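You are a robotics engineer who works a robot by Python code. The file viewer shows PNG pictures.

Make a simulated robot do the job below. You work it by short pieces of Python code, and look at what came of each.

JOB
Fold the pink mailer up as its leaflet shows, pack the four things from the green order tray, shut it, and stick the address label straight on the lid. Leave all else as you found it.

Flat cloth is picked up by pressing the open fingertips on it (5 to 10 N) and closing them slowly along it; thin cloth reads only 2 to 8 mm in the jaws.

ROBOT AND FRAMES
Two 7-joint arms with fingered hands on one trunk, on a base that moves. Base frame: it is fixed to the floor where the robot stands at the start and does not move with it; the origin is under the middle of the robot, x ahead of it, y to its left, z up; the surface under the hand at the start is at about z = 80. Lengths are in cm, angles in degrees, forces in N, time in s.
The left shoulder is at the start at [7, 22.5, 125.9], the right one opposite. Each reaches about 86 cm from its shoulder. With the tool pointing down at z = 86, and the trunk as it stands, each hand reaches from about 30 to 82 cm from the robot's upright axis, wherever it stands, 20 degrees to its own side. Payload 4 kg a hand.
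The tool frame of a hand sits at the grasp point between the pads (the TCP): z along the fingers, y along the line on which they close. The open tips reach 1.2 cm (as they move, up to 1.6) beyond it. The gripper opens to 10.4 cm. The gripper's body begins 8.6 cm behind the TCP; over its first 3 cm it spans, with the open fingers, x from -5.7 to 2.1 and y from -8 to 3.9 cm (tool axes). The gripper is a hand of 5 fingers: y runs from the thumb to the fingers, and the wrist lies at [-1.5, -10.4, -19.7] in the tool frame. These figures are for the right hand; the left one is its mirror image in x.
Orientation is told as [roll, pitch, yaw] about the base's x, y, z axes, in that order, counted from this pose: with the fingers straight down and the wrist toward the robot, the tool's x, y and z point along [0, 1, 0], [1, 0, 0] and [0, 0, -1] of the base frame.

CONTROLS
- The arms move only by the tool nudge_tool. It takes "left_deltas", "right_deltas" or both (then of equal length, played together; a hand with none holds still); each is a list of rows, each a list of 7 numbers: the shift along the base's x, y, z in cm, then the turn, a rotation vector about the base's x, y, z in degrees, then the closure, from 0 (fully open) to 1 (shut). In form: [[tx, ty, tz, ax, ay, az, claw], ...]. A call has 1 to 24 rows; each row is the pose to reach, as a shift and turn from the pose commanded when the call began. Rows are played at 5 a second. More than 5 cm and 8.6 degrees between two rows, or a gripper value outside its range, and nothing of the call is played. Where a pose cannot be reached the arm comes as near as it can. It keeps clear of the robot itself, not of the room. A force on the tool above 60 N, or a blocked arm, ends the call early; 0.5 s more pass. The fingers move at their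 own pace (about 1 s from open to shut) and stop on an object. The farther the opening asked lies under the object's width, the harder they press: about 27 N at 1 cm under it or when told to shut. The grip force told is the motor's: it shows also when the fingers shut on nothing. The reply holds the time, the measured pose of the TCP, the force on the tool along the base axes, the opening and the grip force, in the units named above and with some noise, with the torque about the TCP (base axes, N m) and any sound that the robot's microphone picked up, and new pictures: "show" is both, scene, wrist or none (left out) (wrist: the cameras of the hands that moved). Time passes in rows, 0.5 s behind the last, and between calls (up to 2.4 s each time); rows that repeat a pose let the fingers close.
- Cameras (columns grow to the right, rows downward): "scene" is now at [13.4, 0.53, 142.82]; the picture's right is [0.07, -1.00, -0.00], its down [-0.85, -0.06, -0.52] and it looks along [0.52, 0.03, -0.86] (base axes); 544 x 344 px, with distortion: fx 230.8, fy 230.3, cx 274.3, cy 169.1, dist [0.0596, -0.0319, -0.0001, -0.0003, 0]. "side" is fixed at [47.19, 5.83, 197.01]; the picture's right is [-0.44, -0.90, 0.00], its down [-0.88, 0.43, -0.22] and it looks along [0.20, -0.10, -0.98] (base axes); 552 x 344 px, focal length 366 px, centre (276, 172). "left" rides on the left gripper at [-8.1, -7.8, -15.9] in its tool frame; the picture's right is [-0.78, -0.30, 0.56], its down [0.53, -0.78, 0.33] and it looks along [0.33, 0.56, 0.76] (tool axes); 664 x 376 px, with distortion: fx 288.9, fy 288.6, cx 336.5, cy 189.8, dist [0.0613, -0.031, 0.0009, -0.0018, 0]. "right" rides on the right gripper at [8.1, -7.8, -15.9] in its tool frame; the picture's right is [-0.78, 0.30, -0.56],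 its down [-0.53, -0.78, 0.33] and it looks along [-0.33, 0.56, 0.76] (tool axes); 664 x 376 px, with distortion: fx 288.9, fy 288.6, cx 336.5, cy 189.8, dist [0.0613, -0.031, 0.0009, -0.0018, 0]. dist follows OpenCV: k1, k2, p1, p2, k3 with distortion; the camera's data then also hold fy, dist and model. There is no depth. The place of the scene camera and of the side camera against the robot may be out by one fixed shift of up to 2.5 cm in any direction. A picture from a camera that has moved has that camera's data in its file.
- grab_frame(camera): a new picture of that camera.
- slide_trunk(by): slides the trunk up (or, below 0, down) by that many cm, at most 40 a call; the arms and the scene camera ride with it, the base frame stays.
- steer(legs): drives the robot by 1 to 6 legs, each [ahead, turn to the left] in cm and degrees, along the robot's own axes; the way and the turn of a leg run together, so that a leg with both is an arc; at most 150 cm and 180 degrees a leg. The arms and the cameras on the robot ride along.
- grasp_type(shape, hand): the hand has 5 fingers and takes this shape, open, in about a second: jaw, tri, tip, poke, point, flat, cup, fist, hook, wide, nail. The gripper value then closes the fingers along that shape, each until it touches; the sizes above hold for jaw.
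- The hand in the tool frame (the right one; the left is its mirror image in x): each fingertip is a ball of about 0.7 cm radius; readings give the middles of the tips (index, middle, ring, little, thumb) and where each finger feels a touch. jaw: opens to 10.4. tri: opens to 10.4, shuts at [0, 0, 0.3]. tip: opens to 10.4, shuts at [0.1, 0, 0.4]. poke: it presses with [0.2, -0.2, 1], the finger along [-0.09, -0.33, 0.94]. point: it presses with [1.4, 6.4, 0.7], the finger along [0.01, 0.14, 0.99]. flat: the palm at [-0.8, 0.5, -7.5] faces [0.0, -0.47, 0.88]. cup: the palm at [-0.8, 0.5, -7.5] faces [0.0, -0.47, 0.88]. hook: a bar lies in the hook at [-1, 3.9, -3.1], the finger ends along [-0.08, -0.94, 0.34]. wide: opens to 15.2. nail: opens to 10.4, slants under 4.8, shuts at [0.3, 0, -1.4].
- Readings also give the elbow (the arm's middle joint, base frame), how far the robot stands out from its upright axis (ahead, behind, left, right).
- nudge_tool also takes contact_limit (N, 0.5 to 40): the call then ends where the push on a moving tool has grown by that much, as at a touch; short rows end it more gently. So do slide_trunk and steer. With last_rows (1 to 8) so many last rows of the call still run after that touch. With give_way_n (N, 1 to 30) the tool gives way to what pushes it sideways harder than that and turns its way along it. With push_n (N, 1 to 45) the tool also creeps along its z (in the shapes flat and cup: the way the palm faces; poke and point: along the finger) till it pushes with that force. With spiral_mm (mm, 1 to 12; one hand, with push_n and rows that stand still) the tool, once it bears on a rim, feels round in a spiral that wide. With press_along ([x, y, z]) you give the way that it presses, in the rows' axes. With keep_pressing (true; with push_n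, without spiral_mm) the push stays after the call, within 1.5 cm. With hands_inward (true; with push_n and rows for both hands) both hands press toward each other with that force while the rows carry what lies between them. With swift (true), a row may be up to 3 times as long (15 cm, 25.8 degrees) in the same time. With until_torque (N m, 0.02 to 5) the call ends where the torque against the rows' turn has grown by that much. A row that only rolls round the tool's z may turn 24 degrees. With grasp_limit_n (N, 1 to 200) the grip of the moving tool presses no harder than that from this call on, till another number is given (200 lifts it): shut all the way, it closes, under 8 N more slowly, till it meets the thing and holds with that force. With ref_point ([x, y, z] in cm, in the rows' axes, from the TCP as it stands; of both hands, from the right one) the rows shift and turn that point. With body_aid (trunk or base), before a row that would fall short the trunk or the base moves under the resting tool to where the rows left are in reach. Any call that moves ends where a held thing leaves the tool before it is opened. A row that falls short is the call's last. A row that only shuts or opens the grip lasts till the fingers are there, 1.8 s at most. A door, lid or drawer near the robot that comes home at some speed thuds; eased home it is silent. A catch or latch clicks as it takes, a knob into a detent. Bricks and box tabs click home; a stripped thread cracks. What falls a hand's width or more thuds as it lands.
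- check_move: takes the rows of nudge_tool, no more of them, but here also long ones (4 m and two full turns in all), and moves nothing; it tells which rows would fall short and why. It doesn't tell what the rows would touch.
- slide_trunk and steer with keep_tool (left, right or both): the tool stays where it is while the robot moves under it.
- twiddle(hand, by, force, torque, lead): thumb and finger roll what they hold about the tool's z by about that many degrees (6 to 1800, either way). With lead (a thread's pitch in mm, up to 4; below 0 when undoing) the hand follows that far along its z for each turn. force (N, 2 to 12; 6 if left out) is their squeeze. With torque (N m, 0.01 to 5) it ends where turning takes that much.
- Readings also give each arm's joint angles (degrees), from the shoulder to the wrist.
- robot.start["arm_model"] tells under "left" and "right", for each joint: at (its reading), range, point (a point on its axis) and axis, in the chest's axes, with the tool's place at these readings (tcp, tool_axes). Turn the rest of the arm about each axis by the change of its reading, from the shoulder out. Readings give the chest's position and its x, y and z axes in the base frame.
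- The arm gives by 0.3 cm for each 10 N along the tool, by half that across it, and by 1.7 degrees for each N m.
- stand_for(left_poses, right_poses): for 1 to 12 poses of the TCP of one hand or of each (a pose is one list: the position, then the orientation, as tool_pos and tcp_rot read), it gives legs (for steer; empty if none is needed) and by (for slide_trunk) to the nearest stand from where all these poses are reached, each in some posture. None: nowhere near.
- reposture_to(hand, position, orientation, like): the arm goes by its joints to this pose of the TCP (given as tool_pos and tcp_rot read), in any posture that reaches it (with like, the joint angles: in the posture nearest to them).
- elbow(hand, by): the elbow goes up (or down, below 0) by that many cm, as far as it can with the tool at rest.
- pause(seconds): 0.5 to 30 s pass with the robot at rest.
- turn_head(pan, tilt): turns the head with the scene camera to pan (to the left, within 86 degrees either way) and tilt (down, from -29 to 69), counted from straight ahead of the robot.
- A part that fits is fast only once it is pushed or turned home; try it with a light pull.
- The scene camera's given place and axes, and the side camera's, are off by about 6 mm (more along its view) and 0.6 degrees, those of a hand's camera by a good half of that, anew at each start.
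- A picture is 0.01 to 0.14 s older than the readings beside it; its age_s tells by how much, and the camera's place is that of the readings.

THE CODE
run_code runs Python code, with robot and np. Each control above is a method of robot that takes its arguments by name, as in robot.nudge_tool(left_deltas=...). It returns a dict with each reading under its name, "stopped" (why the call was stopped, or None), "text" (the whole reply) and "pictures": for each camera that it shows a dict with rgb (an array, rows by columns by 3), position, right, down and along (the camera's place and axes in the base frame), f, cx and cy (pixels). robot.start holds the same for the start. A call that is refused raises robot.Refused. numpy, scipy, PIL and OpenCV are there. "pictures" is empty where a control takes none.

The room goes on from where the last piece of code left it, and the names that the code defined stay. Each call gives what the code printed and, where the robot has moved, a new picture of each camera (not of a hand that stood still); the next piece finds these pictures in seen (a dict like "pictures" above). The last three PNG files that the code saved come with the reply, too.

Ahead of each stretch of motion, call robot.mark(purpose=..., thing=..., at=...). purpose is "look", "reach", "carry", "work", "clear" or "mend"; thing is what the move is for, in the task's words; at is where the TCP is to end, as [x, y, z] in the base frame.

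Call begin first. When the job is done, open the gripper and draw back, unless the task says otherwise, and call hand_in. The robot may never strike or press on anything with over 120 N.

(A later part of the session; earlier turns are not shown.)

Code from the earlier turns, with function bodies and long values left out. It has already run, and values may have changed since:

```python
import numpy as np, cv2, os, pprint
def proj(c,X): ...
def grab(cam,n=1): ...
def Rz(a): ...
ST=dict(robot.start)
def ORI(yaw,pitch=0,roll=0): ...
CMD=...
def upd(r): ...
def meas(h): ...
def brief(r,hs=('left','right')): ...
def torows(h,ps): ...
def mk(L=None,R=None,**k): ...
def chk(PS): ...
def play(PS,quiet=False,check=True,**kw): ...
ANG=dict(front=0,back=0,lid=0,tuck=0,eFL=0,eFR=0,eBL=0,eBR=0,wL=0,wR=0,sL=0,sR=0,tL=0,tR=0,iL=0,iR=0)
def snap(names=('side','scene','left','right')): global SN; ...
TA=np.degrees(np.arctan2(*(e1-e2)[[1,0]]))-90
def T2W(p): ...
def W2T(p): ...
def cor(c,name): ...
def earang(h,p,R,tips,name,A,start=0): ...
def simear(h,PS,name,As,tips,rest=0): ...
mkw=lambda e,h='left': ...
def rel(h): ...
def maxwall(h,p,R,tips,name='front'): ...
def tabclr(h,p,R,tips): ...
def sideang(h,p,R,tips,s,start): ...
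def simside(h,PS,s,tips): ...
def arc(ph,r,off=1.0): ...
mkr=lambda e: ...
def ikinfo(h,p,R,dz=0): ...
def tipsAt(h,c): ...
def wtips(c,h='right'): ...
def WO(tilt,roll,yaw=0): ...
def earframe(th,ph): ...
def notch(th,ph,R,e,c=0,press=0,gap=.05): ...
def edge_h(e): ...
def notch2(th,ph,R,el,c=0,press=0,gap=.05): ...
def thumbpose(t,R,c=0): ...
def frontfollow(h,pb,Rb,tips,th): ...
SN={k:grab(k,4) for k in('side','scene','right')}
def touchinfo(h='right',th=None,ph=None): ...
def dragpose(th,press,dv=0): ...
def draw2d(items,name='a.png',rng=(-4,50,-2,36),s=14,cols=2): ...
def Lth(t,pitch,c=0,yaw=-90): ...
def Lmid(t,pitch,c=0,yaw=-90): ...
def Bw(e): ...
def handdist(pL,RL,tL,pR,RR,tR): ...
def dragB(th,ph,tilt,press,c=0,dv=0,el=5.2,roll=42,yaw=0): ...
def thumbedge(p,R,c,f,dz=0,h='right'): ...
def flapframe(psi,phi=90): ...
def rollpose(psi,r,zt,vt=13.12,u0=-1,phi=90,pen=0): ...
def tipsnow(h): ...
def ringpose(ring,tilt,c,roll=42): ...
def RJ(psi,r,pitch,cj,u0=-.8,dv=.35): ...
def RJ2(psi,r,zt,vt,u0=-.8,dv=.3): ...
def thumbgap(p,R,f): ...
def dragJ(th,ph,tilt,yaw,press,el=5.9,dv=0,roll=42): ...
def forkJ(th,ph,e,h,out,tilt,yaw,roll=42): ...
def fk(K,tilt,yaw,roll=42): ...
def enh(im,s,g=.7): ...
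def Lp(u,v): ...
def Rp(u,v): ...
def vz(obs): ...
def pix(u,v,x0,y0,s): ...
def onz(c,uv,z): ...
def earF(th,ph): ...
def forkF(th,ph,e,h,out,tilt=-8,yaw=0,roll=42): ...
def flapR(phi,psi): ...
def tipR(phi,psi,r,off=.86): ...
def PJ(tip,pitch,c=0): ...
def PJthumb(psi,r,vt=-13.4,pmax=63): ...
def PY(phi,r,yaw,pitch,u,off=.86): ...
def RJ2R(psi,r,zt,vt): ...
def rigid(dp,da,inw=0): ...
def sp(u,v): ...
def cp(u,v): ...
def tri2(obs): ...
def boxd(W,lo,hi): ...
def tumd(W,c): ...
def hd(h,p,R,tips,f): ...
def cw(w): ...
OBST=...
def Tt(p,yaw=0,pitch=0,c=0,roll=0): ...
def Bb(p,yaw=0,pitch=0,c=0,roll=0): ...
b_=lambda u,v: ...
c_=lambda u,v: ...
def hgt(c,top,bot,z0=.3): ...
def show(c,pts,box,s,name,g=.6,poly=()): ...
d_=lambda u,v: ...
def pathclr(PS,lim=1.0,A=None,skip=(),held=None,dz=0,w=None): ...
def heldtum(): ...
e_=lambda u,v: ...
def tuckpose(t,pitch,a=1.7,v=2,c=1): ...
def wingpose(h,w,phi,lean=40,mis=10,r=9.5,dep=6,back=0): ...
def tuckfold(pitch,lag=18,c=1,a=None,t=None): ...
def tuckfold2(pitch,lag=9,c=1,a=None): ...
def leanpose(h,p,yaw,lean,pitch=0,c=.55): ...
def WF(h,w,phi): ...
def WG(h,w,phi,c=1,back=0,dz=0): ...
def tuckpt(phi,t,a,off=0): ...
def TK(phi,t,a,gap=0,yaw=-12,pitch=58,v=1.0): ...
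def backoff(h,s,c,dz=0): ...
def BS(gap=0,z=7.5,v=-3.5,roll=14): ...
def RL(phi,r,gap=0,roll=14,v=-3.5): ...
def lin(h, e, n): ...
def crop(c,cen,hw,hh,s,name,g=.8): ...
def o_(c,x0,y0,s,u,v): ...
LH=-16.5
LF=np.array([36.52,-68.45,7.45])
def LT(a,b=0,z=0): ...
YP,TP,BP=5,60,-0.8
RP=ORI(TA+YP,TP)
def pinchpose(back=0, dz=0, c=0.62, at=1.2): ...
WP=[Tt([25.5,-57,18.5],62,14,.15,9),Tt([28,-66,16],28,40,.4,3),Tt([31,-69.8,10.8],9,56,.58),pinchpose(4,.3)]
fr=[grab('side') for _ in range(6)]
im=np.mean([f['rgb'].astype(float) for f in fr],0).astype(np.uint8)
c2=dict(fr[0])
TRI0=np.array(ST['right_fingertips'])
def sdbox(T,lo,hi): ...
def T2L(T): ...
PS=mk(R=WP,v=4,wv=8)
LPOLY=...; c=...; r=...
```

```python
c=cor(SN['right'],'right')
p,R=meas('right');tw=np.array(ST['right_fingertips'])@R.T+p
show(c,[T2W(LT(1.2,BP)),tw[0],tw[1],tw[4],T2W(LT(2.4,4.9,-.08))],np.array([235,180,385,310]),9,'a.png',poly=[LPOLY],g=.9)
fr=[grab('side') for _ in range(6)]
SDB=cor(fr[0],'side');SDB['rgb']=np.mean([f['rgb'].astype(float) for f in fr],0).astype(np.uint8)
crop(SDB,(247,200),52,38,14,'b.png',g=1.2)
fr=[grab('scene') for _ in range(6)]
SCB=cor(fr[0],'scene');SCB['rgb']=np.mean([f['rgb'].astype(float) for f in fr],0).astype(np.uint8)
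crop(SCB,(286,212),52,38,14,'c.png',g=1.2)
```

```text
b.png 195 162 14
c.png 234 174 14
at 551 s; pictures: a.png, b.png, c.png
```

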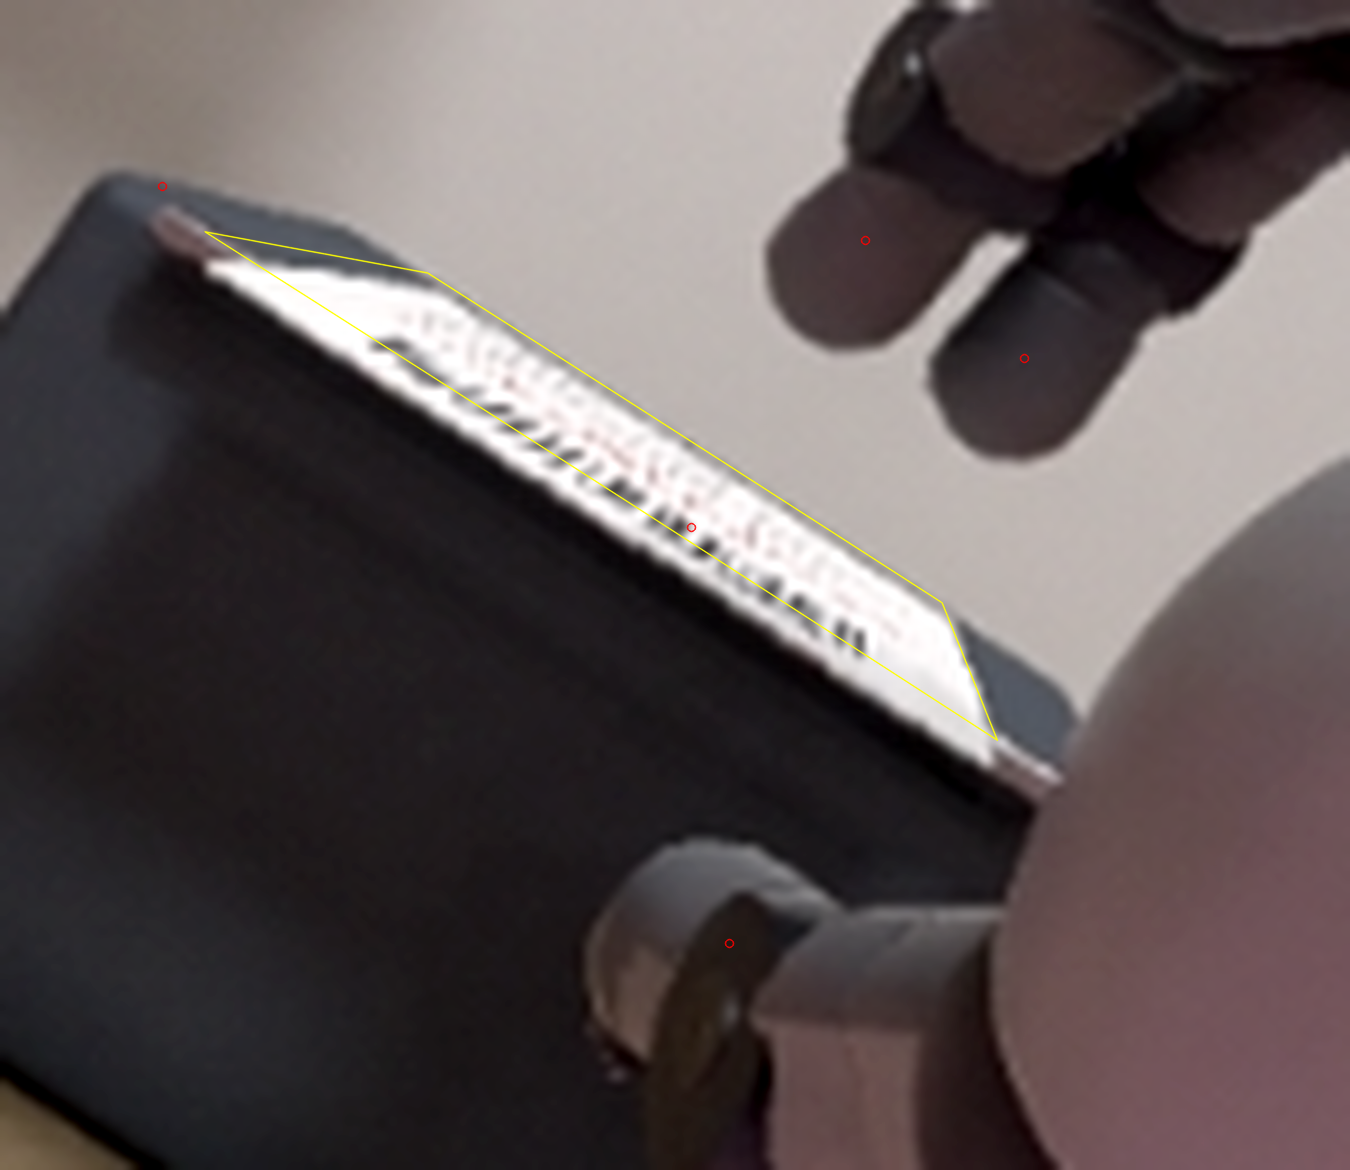

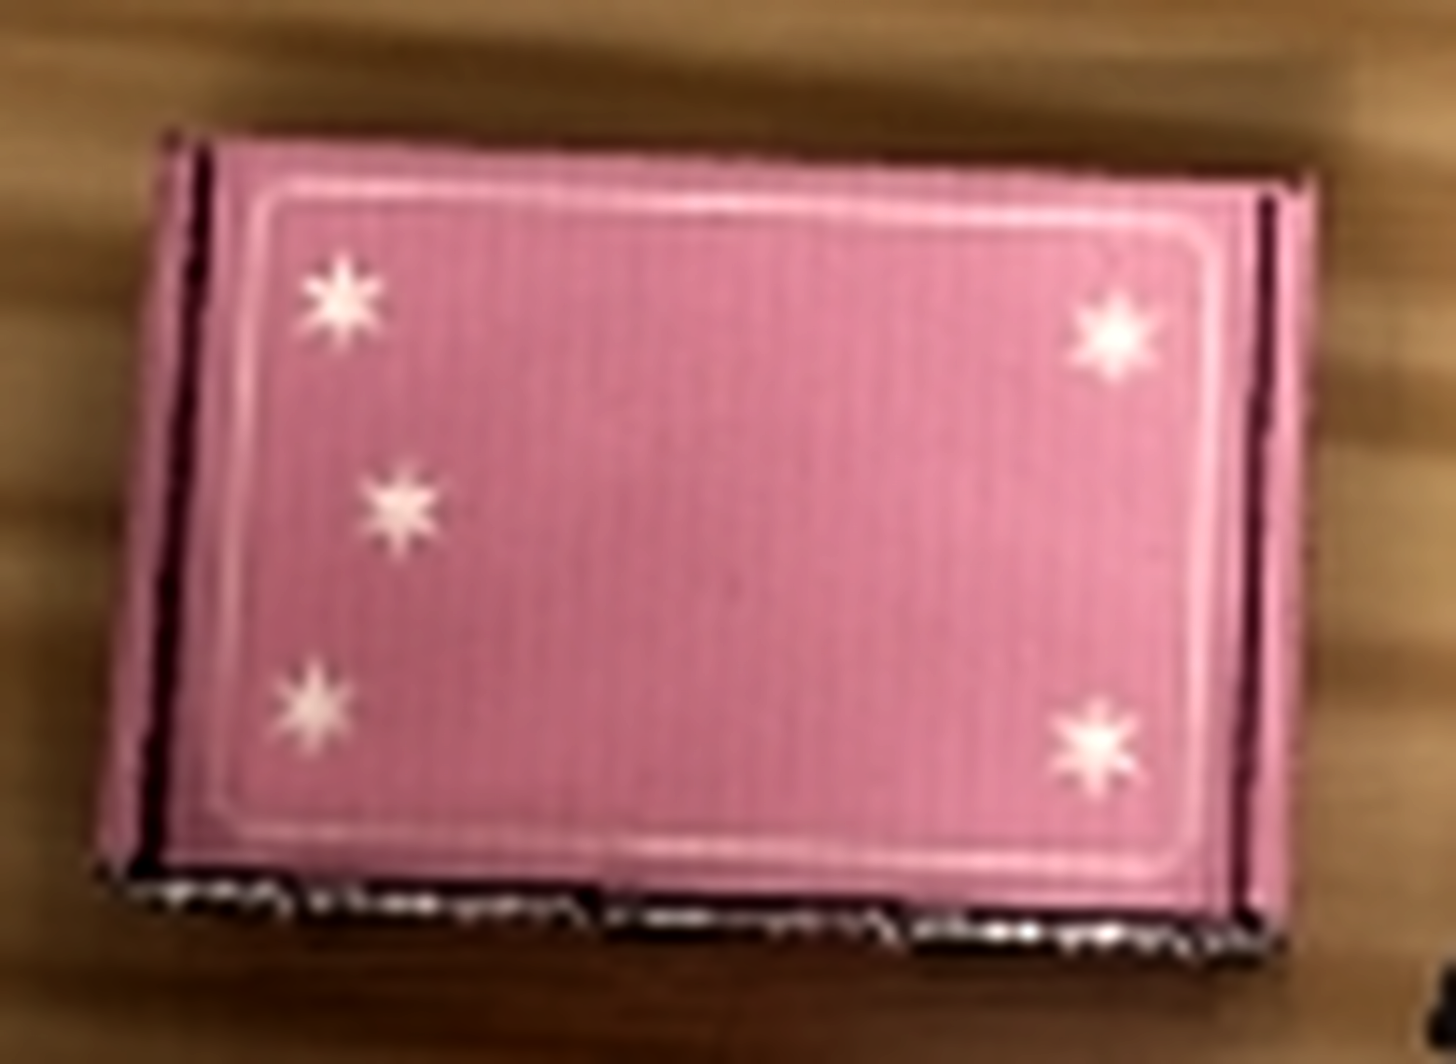

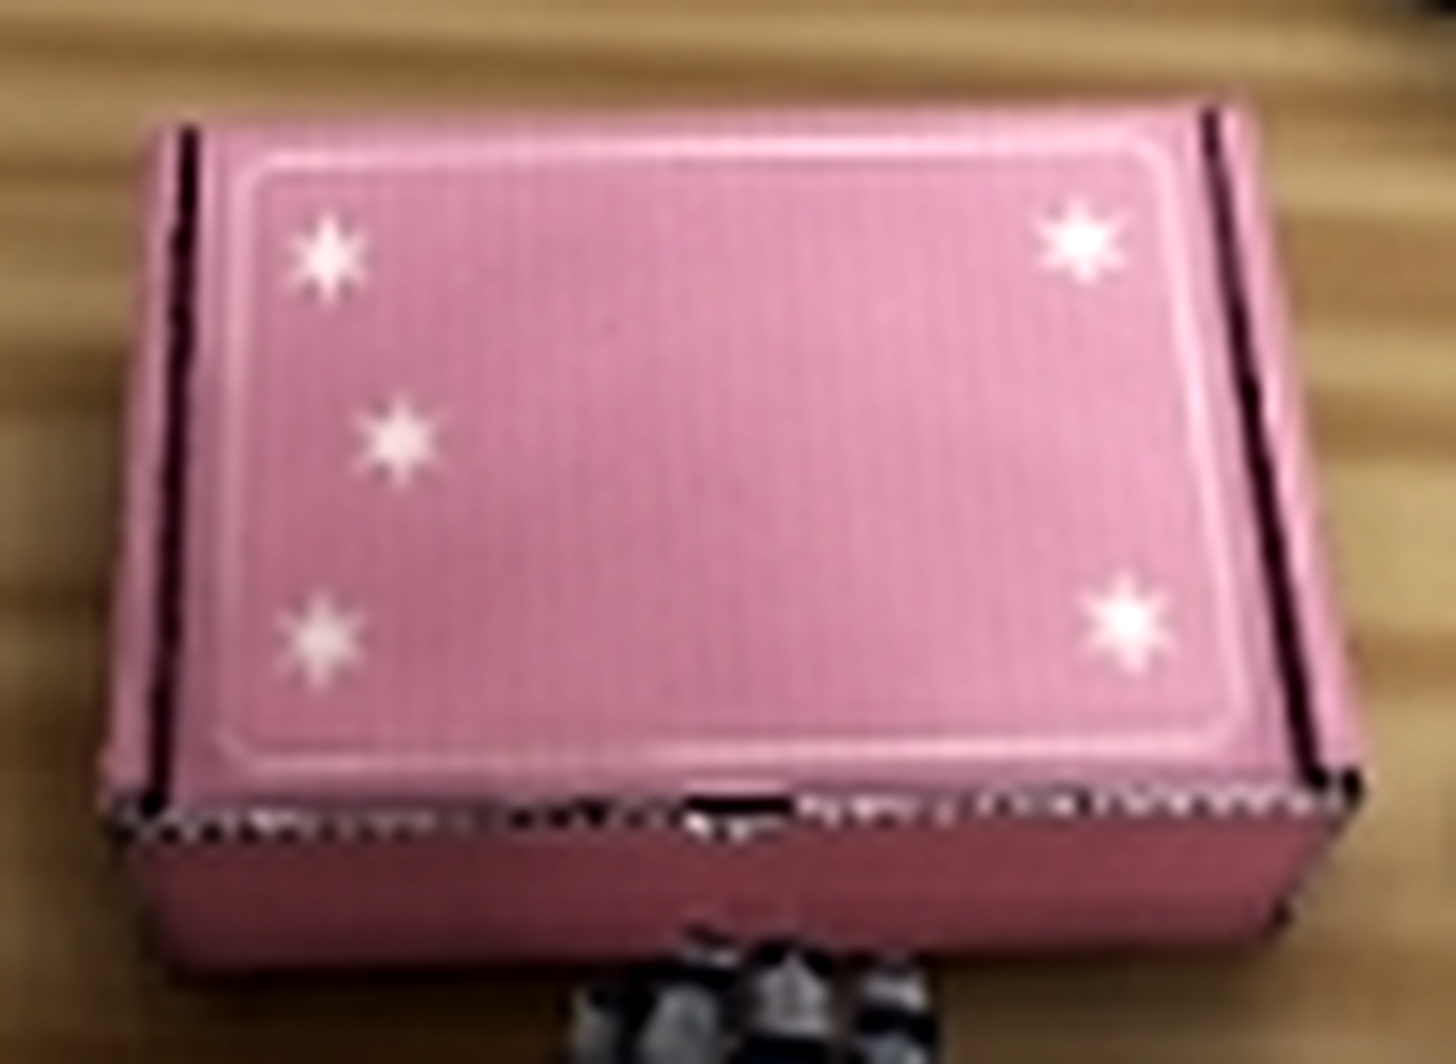

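```python
PS=mk(R=[pinchpose(0,-.17,.68)],v=1.3)
robot.mark(purpose='reach',thing='address label',at=PS['right'][-1][0].tolist())
r=play(PS,contact_limit=4)
p,R=meas('right');print(T2L(W2T(np.array(ST['right_fingertips'])@R.T+p)).round(2))
if not r['stopped'] and not any(t is not None for t in ST.get('right_touch',[None]) if 'right_touch' in r):
    r=upd(robot.nudge_tool(right_deltas=[[0,0,0,0,0,0,c] for c in (.78,.88,1,1)],grasp_limit_n=7));CMD['right'][2]=1;brief(r,['right'])
    p,R=meas('right');print(ST['right_fingertips']);print(T2L(W2T(np.array(ST['right_fingertips'])@R.T+p)).round(2),ST['right_moment'])
snap()
c=cor(SN['right'],'right')
show(c,[],np.array([215,150,395,310]),8,'a.png',poly=[LPOLY],g=.8)
show(cor(SN['side'],'side'),[],np.array([300,115,364,185]),16,'b.png',poly=[LPOLY],g=1)
```

```text
5 rows: every row is in reach
 > right joints allow a turn about the tool's z of: [60.0, -140.0]
right pos [66.35, -21.52, 87.78] B [ 13.4 -24.1   7.7] rot [-0.1, -59.8, -25.7] F [0.2, 0.0, -0.1] w 3.37 g 0.0 q [4, 26, -26, 69, 45, 34, -16]
[[ 2.56  0.86  2.18]
 [ 3.27 -0.68  2.27]
 [-2.26 -4.74  2.48]
 [-2.49 -6.04  2.73]
 [ 0.67 -0.88 -1.93]]
 > left_mean force: [0.13, -0.06, -0.13]
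 > right_mean force: [0.16, 0.0, 0.67]
 > right_touch: [[1.0, 0.25, 0.58], [-0.63, 0.29, 0.9], -, -, [0.0, -0.32, -0.35]]
 > right joints allow a turn about the tool's z of: [60.0, -140.0]
right pos [66.35, -21.49, 87.89] B [ 13.4 -24.1   7.8] rot [0.0, -60.1, -25.7] F [-0.1, -1.8, 3.1] w 0.03 g 7.4 q [4, 26, -26, 69, 45, 34, -16]
[[0.87, 0.73, 0.37], [-0.87, 0.75, 0.44], [-2.5, -0.6, -6.1], [-3.55, -0.8, -6.62], [0.0, -0.71, 0.2]]
[[ 1.86  0.59  0.89]
 [ 2.55 -1.01  0.87]
 [-2.77 -4.82  2.96]
 [-2.9  -6.    3.05]
 [ 1.36 -0.54 -0.28]] [-0.01, -0.06, -0.03]
at 556 s; pictures: scene, right, side, a.png, b.png
```

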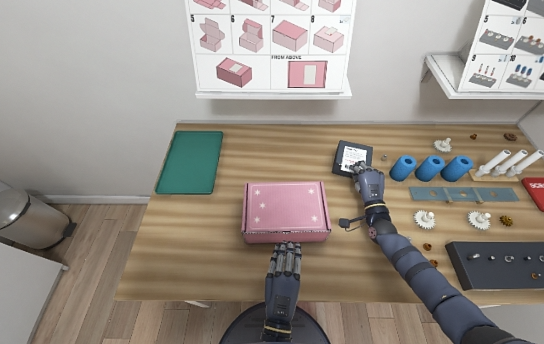

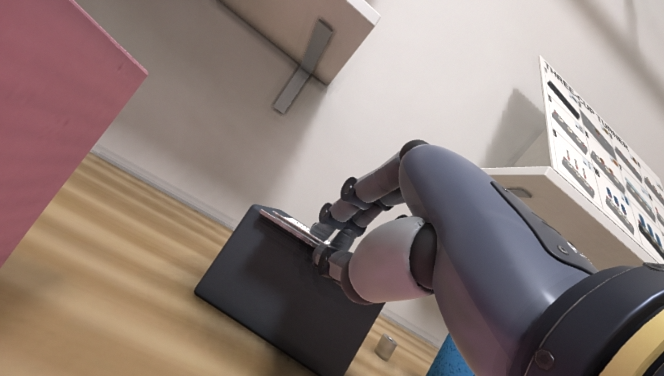

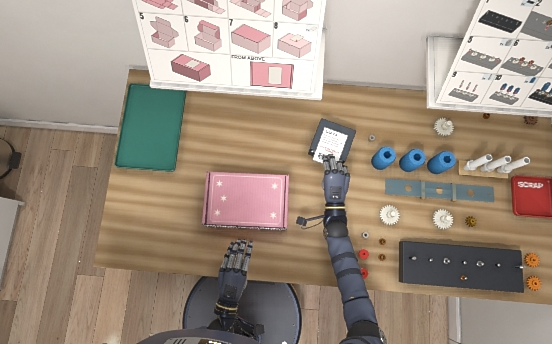

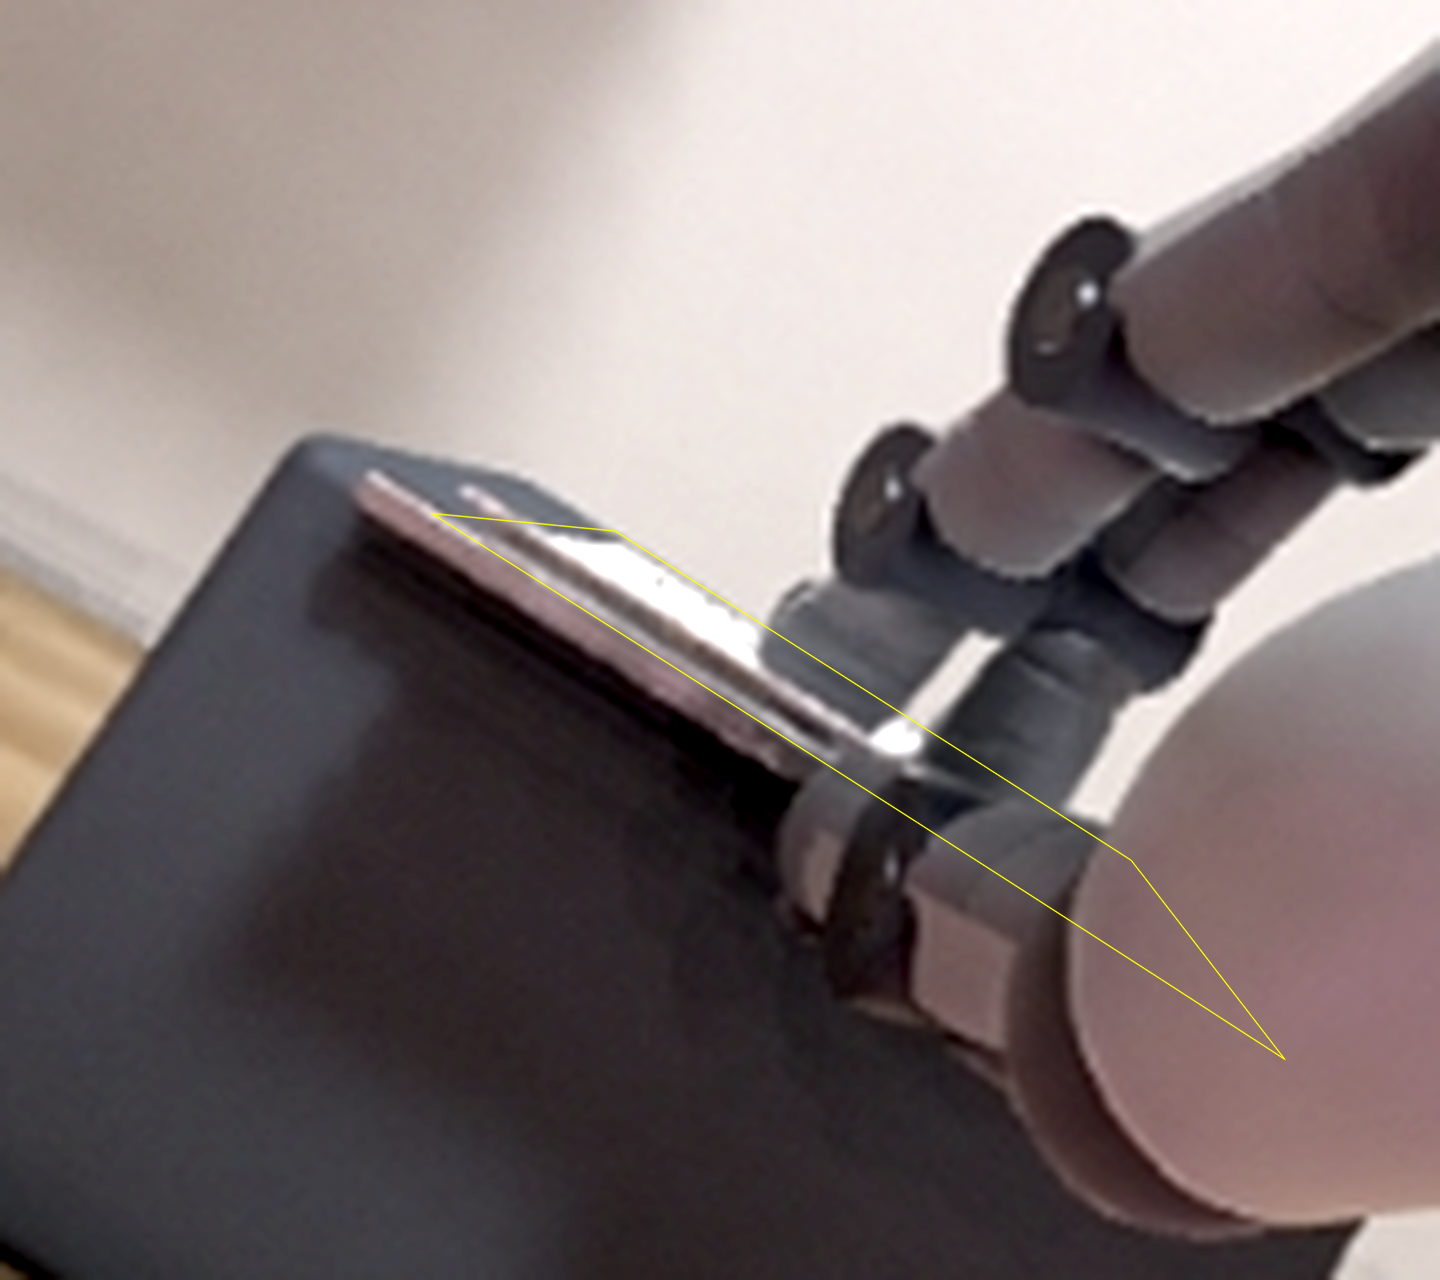

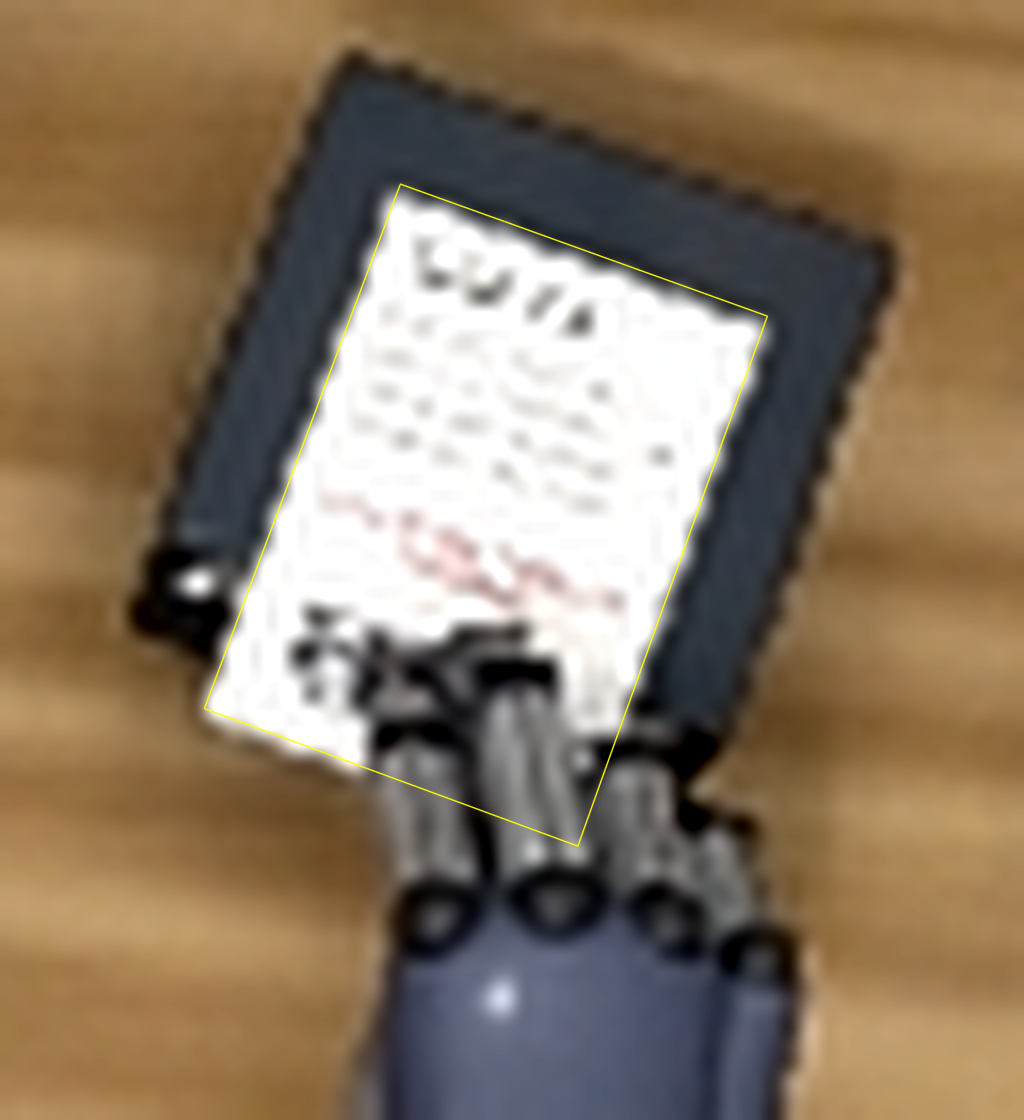

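```python
p0,R0,_=CMD['right'];ax=Rz(TA+LH)@np.array([1.,0,0])
PS={'right':[(p0+ax*.18*s+[0,0,.574*s],R0,1) for s in (.6,1.5,2.5,3.5,4.5,5.5)]}
robot.mark(purpose='work',thing='address label',at=PS['right'][-1][0].tolist())
r=play(PS,contact_limit=6)
print(ST['right_fingertips'],ST['right_moment'])
snap()
c=cor(SN['right'],'right')
show(c,[],np.array([190,150,410,330]),7,'a.png',poly=[LPOLY],g=.8)
show(cor(SN['side'],'side'),[],np.array([300,115,364,185]),16,'b.png',poly=[LPOLY],g=1)
show(cor(SN['left'],'left'),[],np.array([420,60,600,220]),7,'c.png',poly=[LPOLY],g=.8)
```

```text
6 rows: every row is in reach
 > right_touch: [[0.82, -0.03, 0.29], [-0.9, -0.05, 0.14], -, -, [0.03, -0.03, 0.23]]
 > right joints allow a turn about the tool's z of: [50.0, -140.0]
right pos [66.85, -22.23, 90.85] B [ 14.2 -24.5  10.8] rot [-0.2, -59.8, -25.5] F [0.9, 0.4, -0.4] w 0.06 g 7.4 q [3, 26, -22, 76, 47, 28, -19]
[[0.96, 0.5, 0.39], [-0.71, 0.57, 0.31], [-2.5, -0.39, -6.53], [-3.69, -0.62, -6.94], [0.05, -0.62, 0.2]] [-0.02, 0.0, 0.01]
at 558 s; pictures: scene, right, side, a.png, b.png, c.png
```

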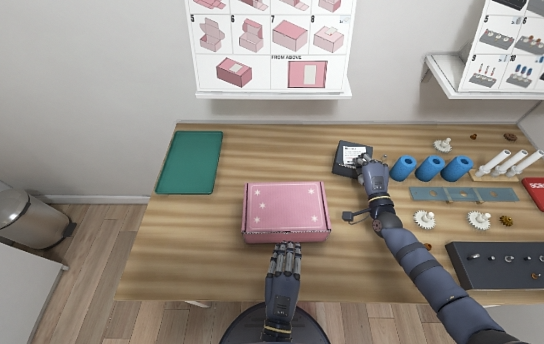

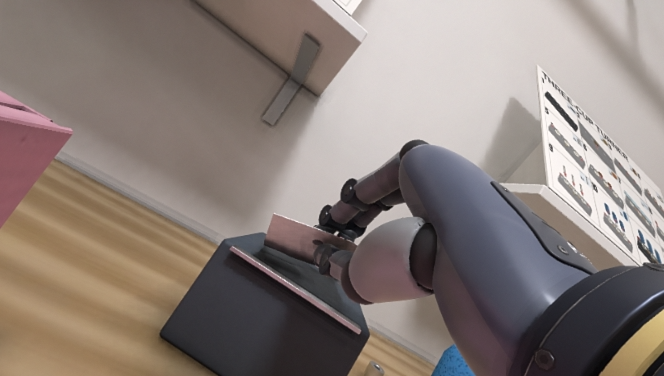

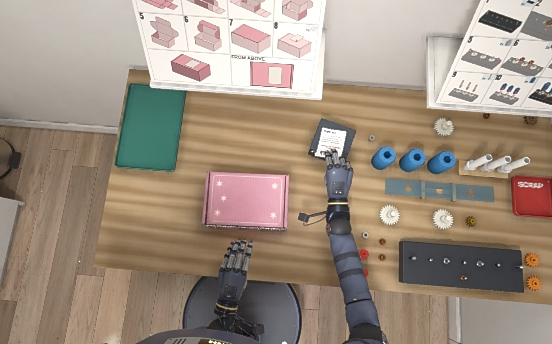

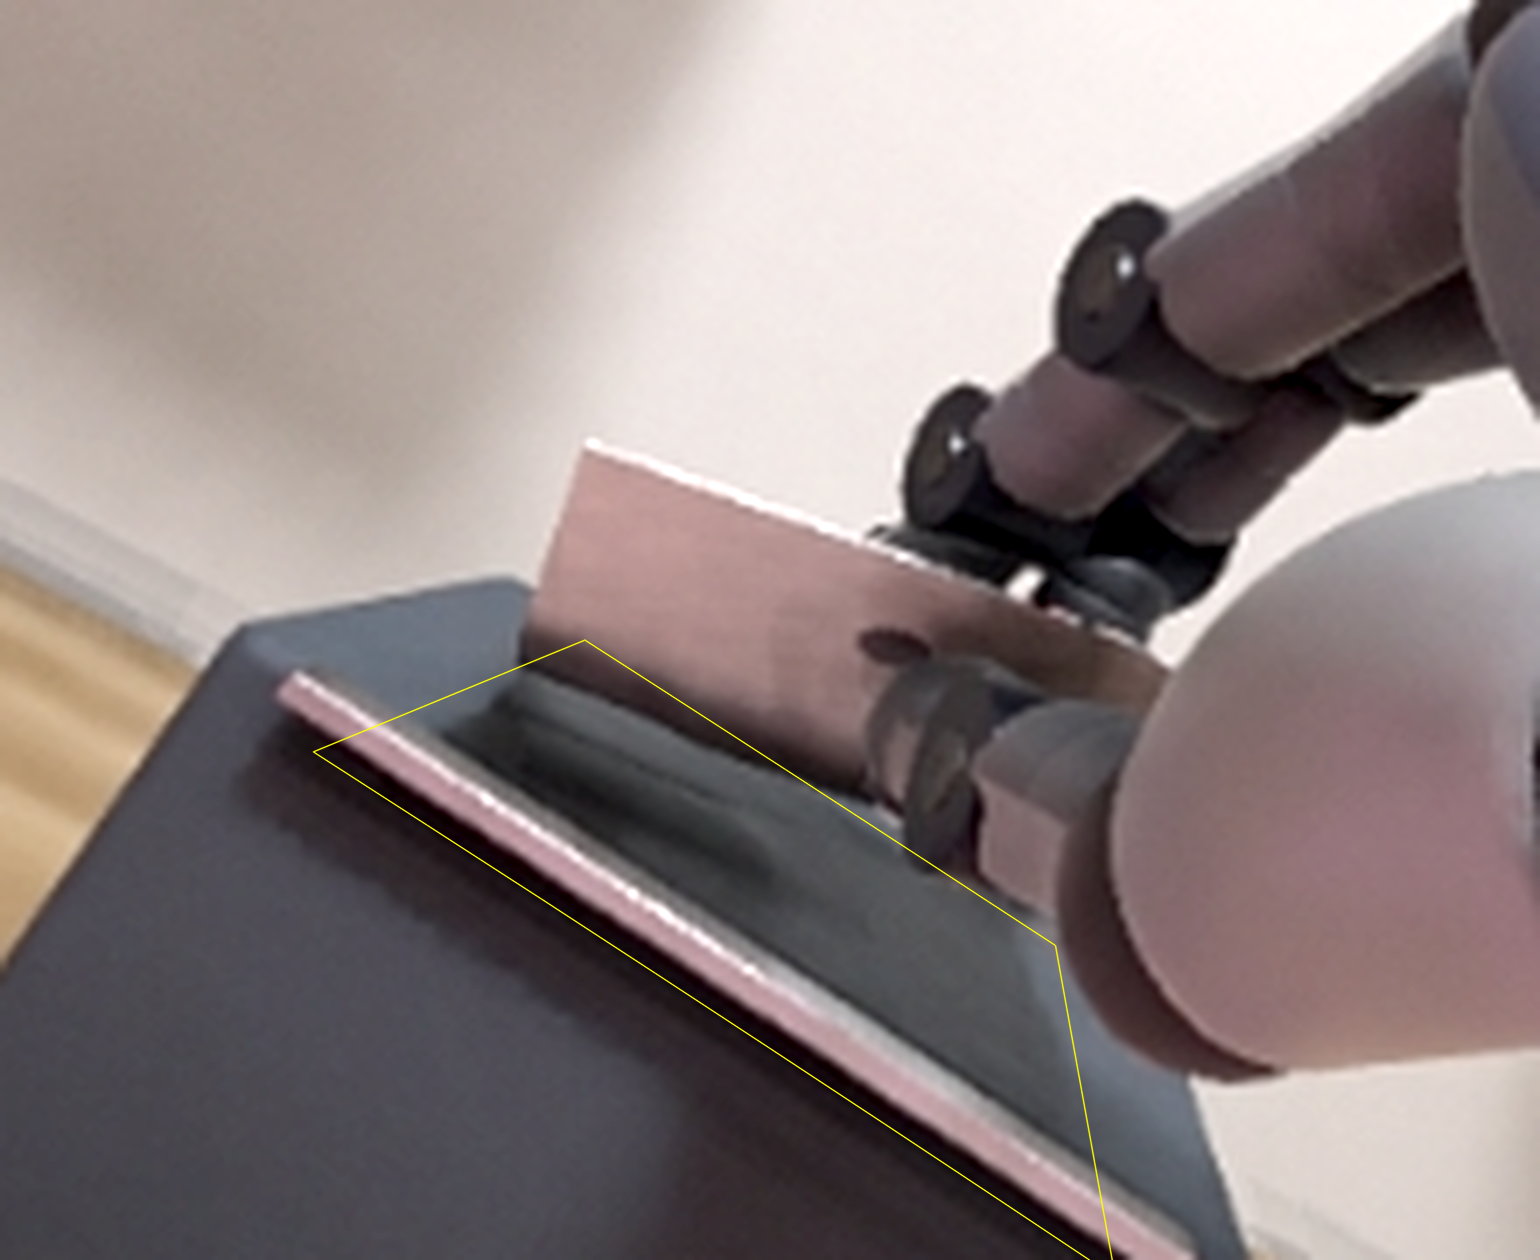

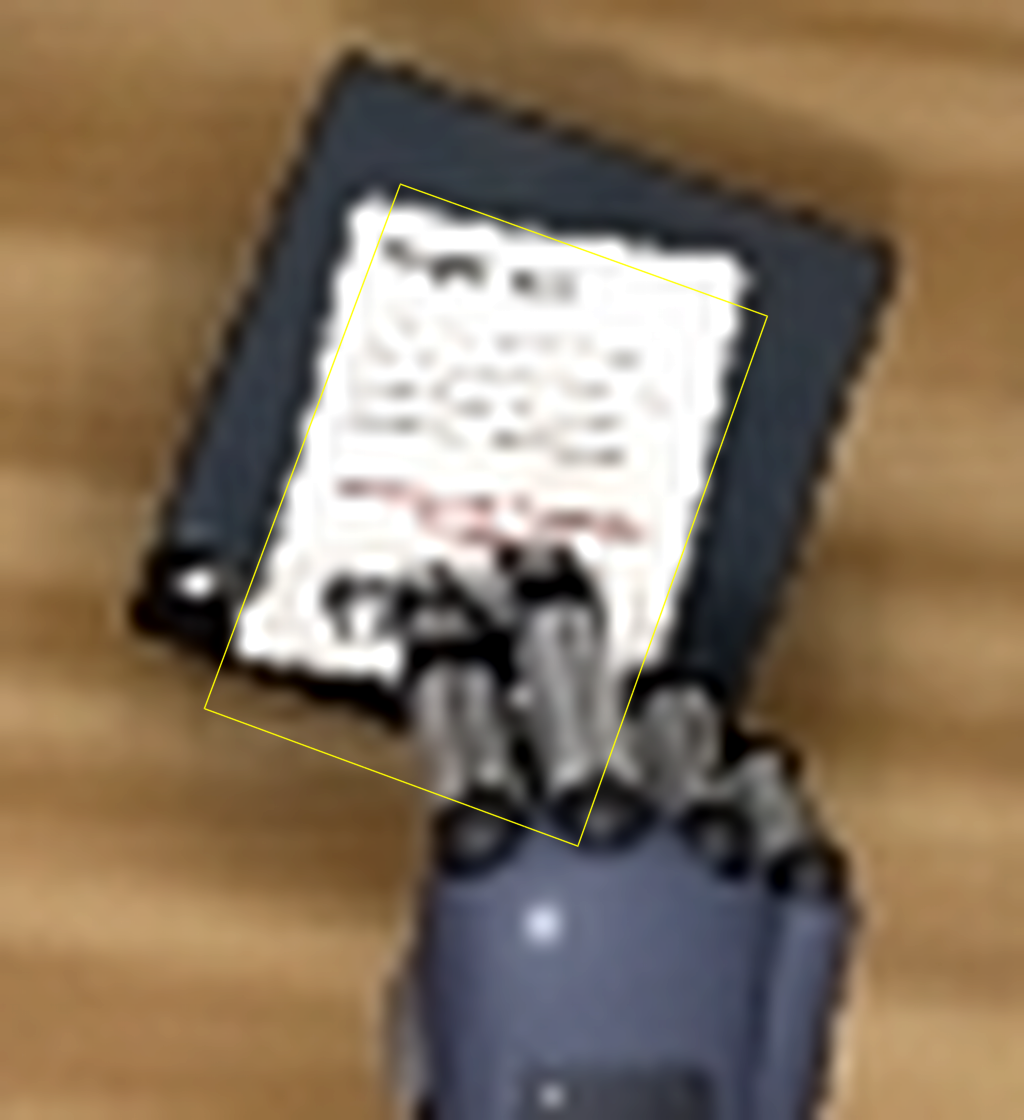

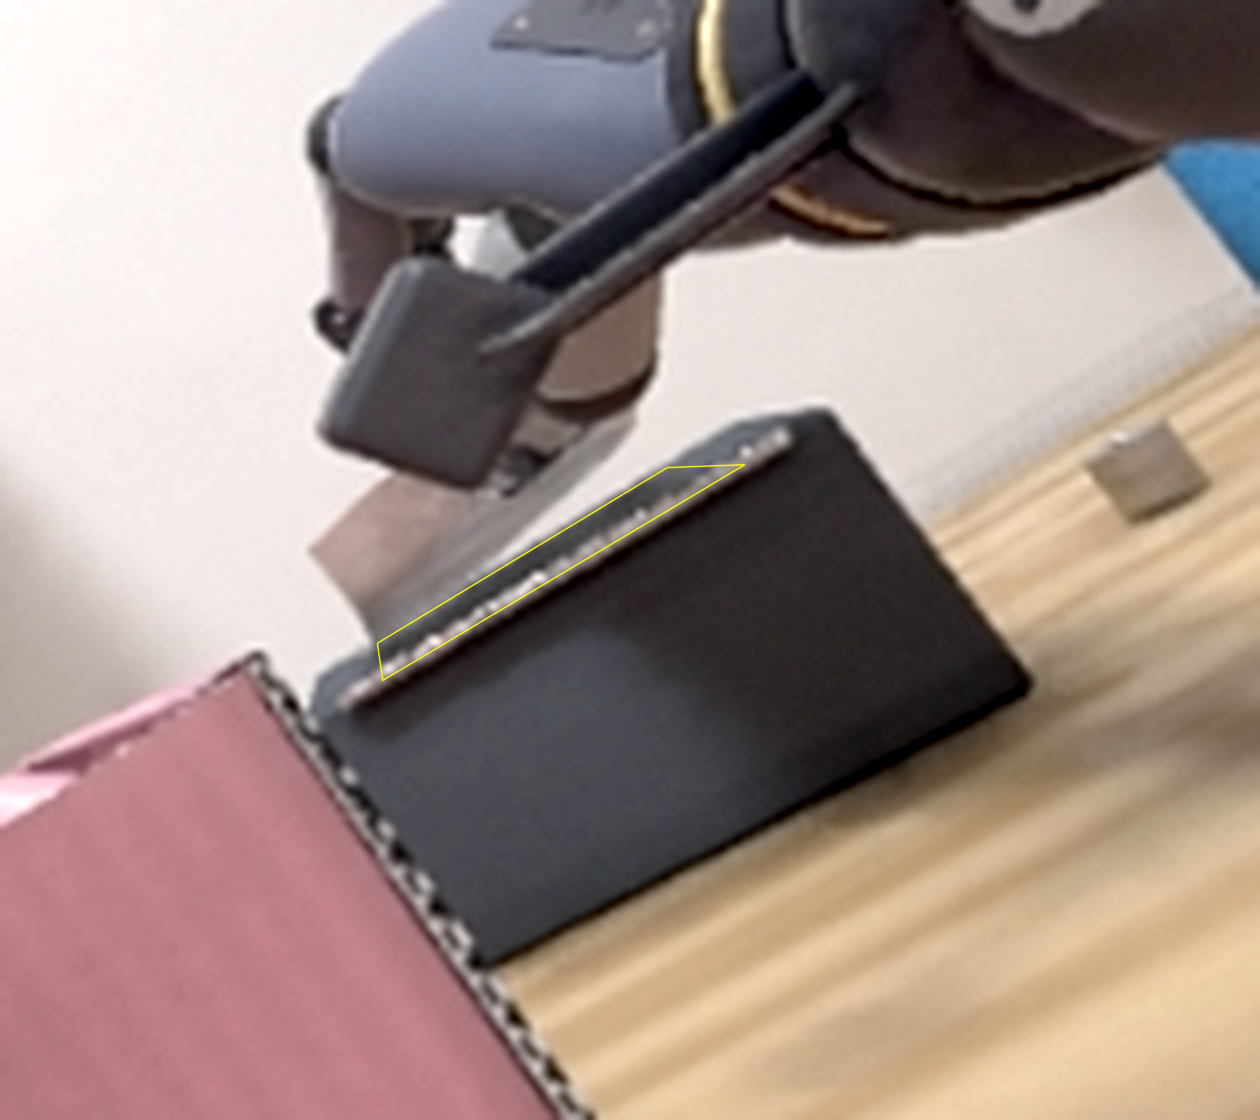

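```python
t0=W2T(CMD['right'][0]);print(t0)
WP=[Tt(t0+[-.2,0,3.2],5,61,1),Tt(t0+[-3.5,2,8.5],8,68,1)]
PS=mk(R=WP,v=2.2,wv=4)
pathclr(PS,lim=3,A=ANG,skip=('goods','disp'))
robot.mark(purpose='carry',thing='address label',at=PS['right'][-1][0].tolist())
r=play(PS)
print(ST['right_fingertips'],ST['right_moment'])
snap()
p,R=meas('right')
for n,f,hw,s in (('right','a.png',110,6),('side','b.png',36,16),('left','c.png',90,7)):
    c=cor(SN[n],n);crop(c,proj(c,p+R@[-1,-1,4])[0],hw,hw,s,f,g=.9)
```

```text
[ 38.58 -69.82  10.68]
right 21 {'sR': (-2.2, 'cam', 9), 'tR': (1.4, 'cam', 2), 'iR': (-2.1, 'cam', 11), 'lid': (0.3, 'cam', 20), 'wR': (-2.2, 'cam', 11), 'front': (2.8, 'cam', 3), 'table': (-8.7, 'wrist', 16), 'floor': (-2.1, 'wrist', 20), 'back': (-0.2, 'cam', 16)}
21 rows: right hand would fall short: row 11, 12, 13, 14, 15, 16, 17, 18, 19, 20, 21 (row 11: the arm is stretched; short by 0.1 cm and 3.0 degrees; the last pose is in reach with the trunk moved by -10.0 cm; with body_aid the robot looks for a place from which the rows are in reach)
NOT PLAYED
[[0.96, 0.5, 0.39], [-0.71, 0.57, 0.31], [-2.5, -0.39, -6.53], [-3.69, -0.62, -6.94], [0.05, -0.62, 0.2]] [-0.02, 0.0, 0.01]
a.png 232 128 6
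b.png 300 105 16
c.png 399 26 7
at 558 s; pictures: scene, side, a.png, b.png, c.png
```

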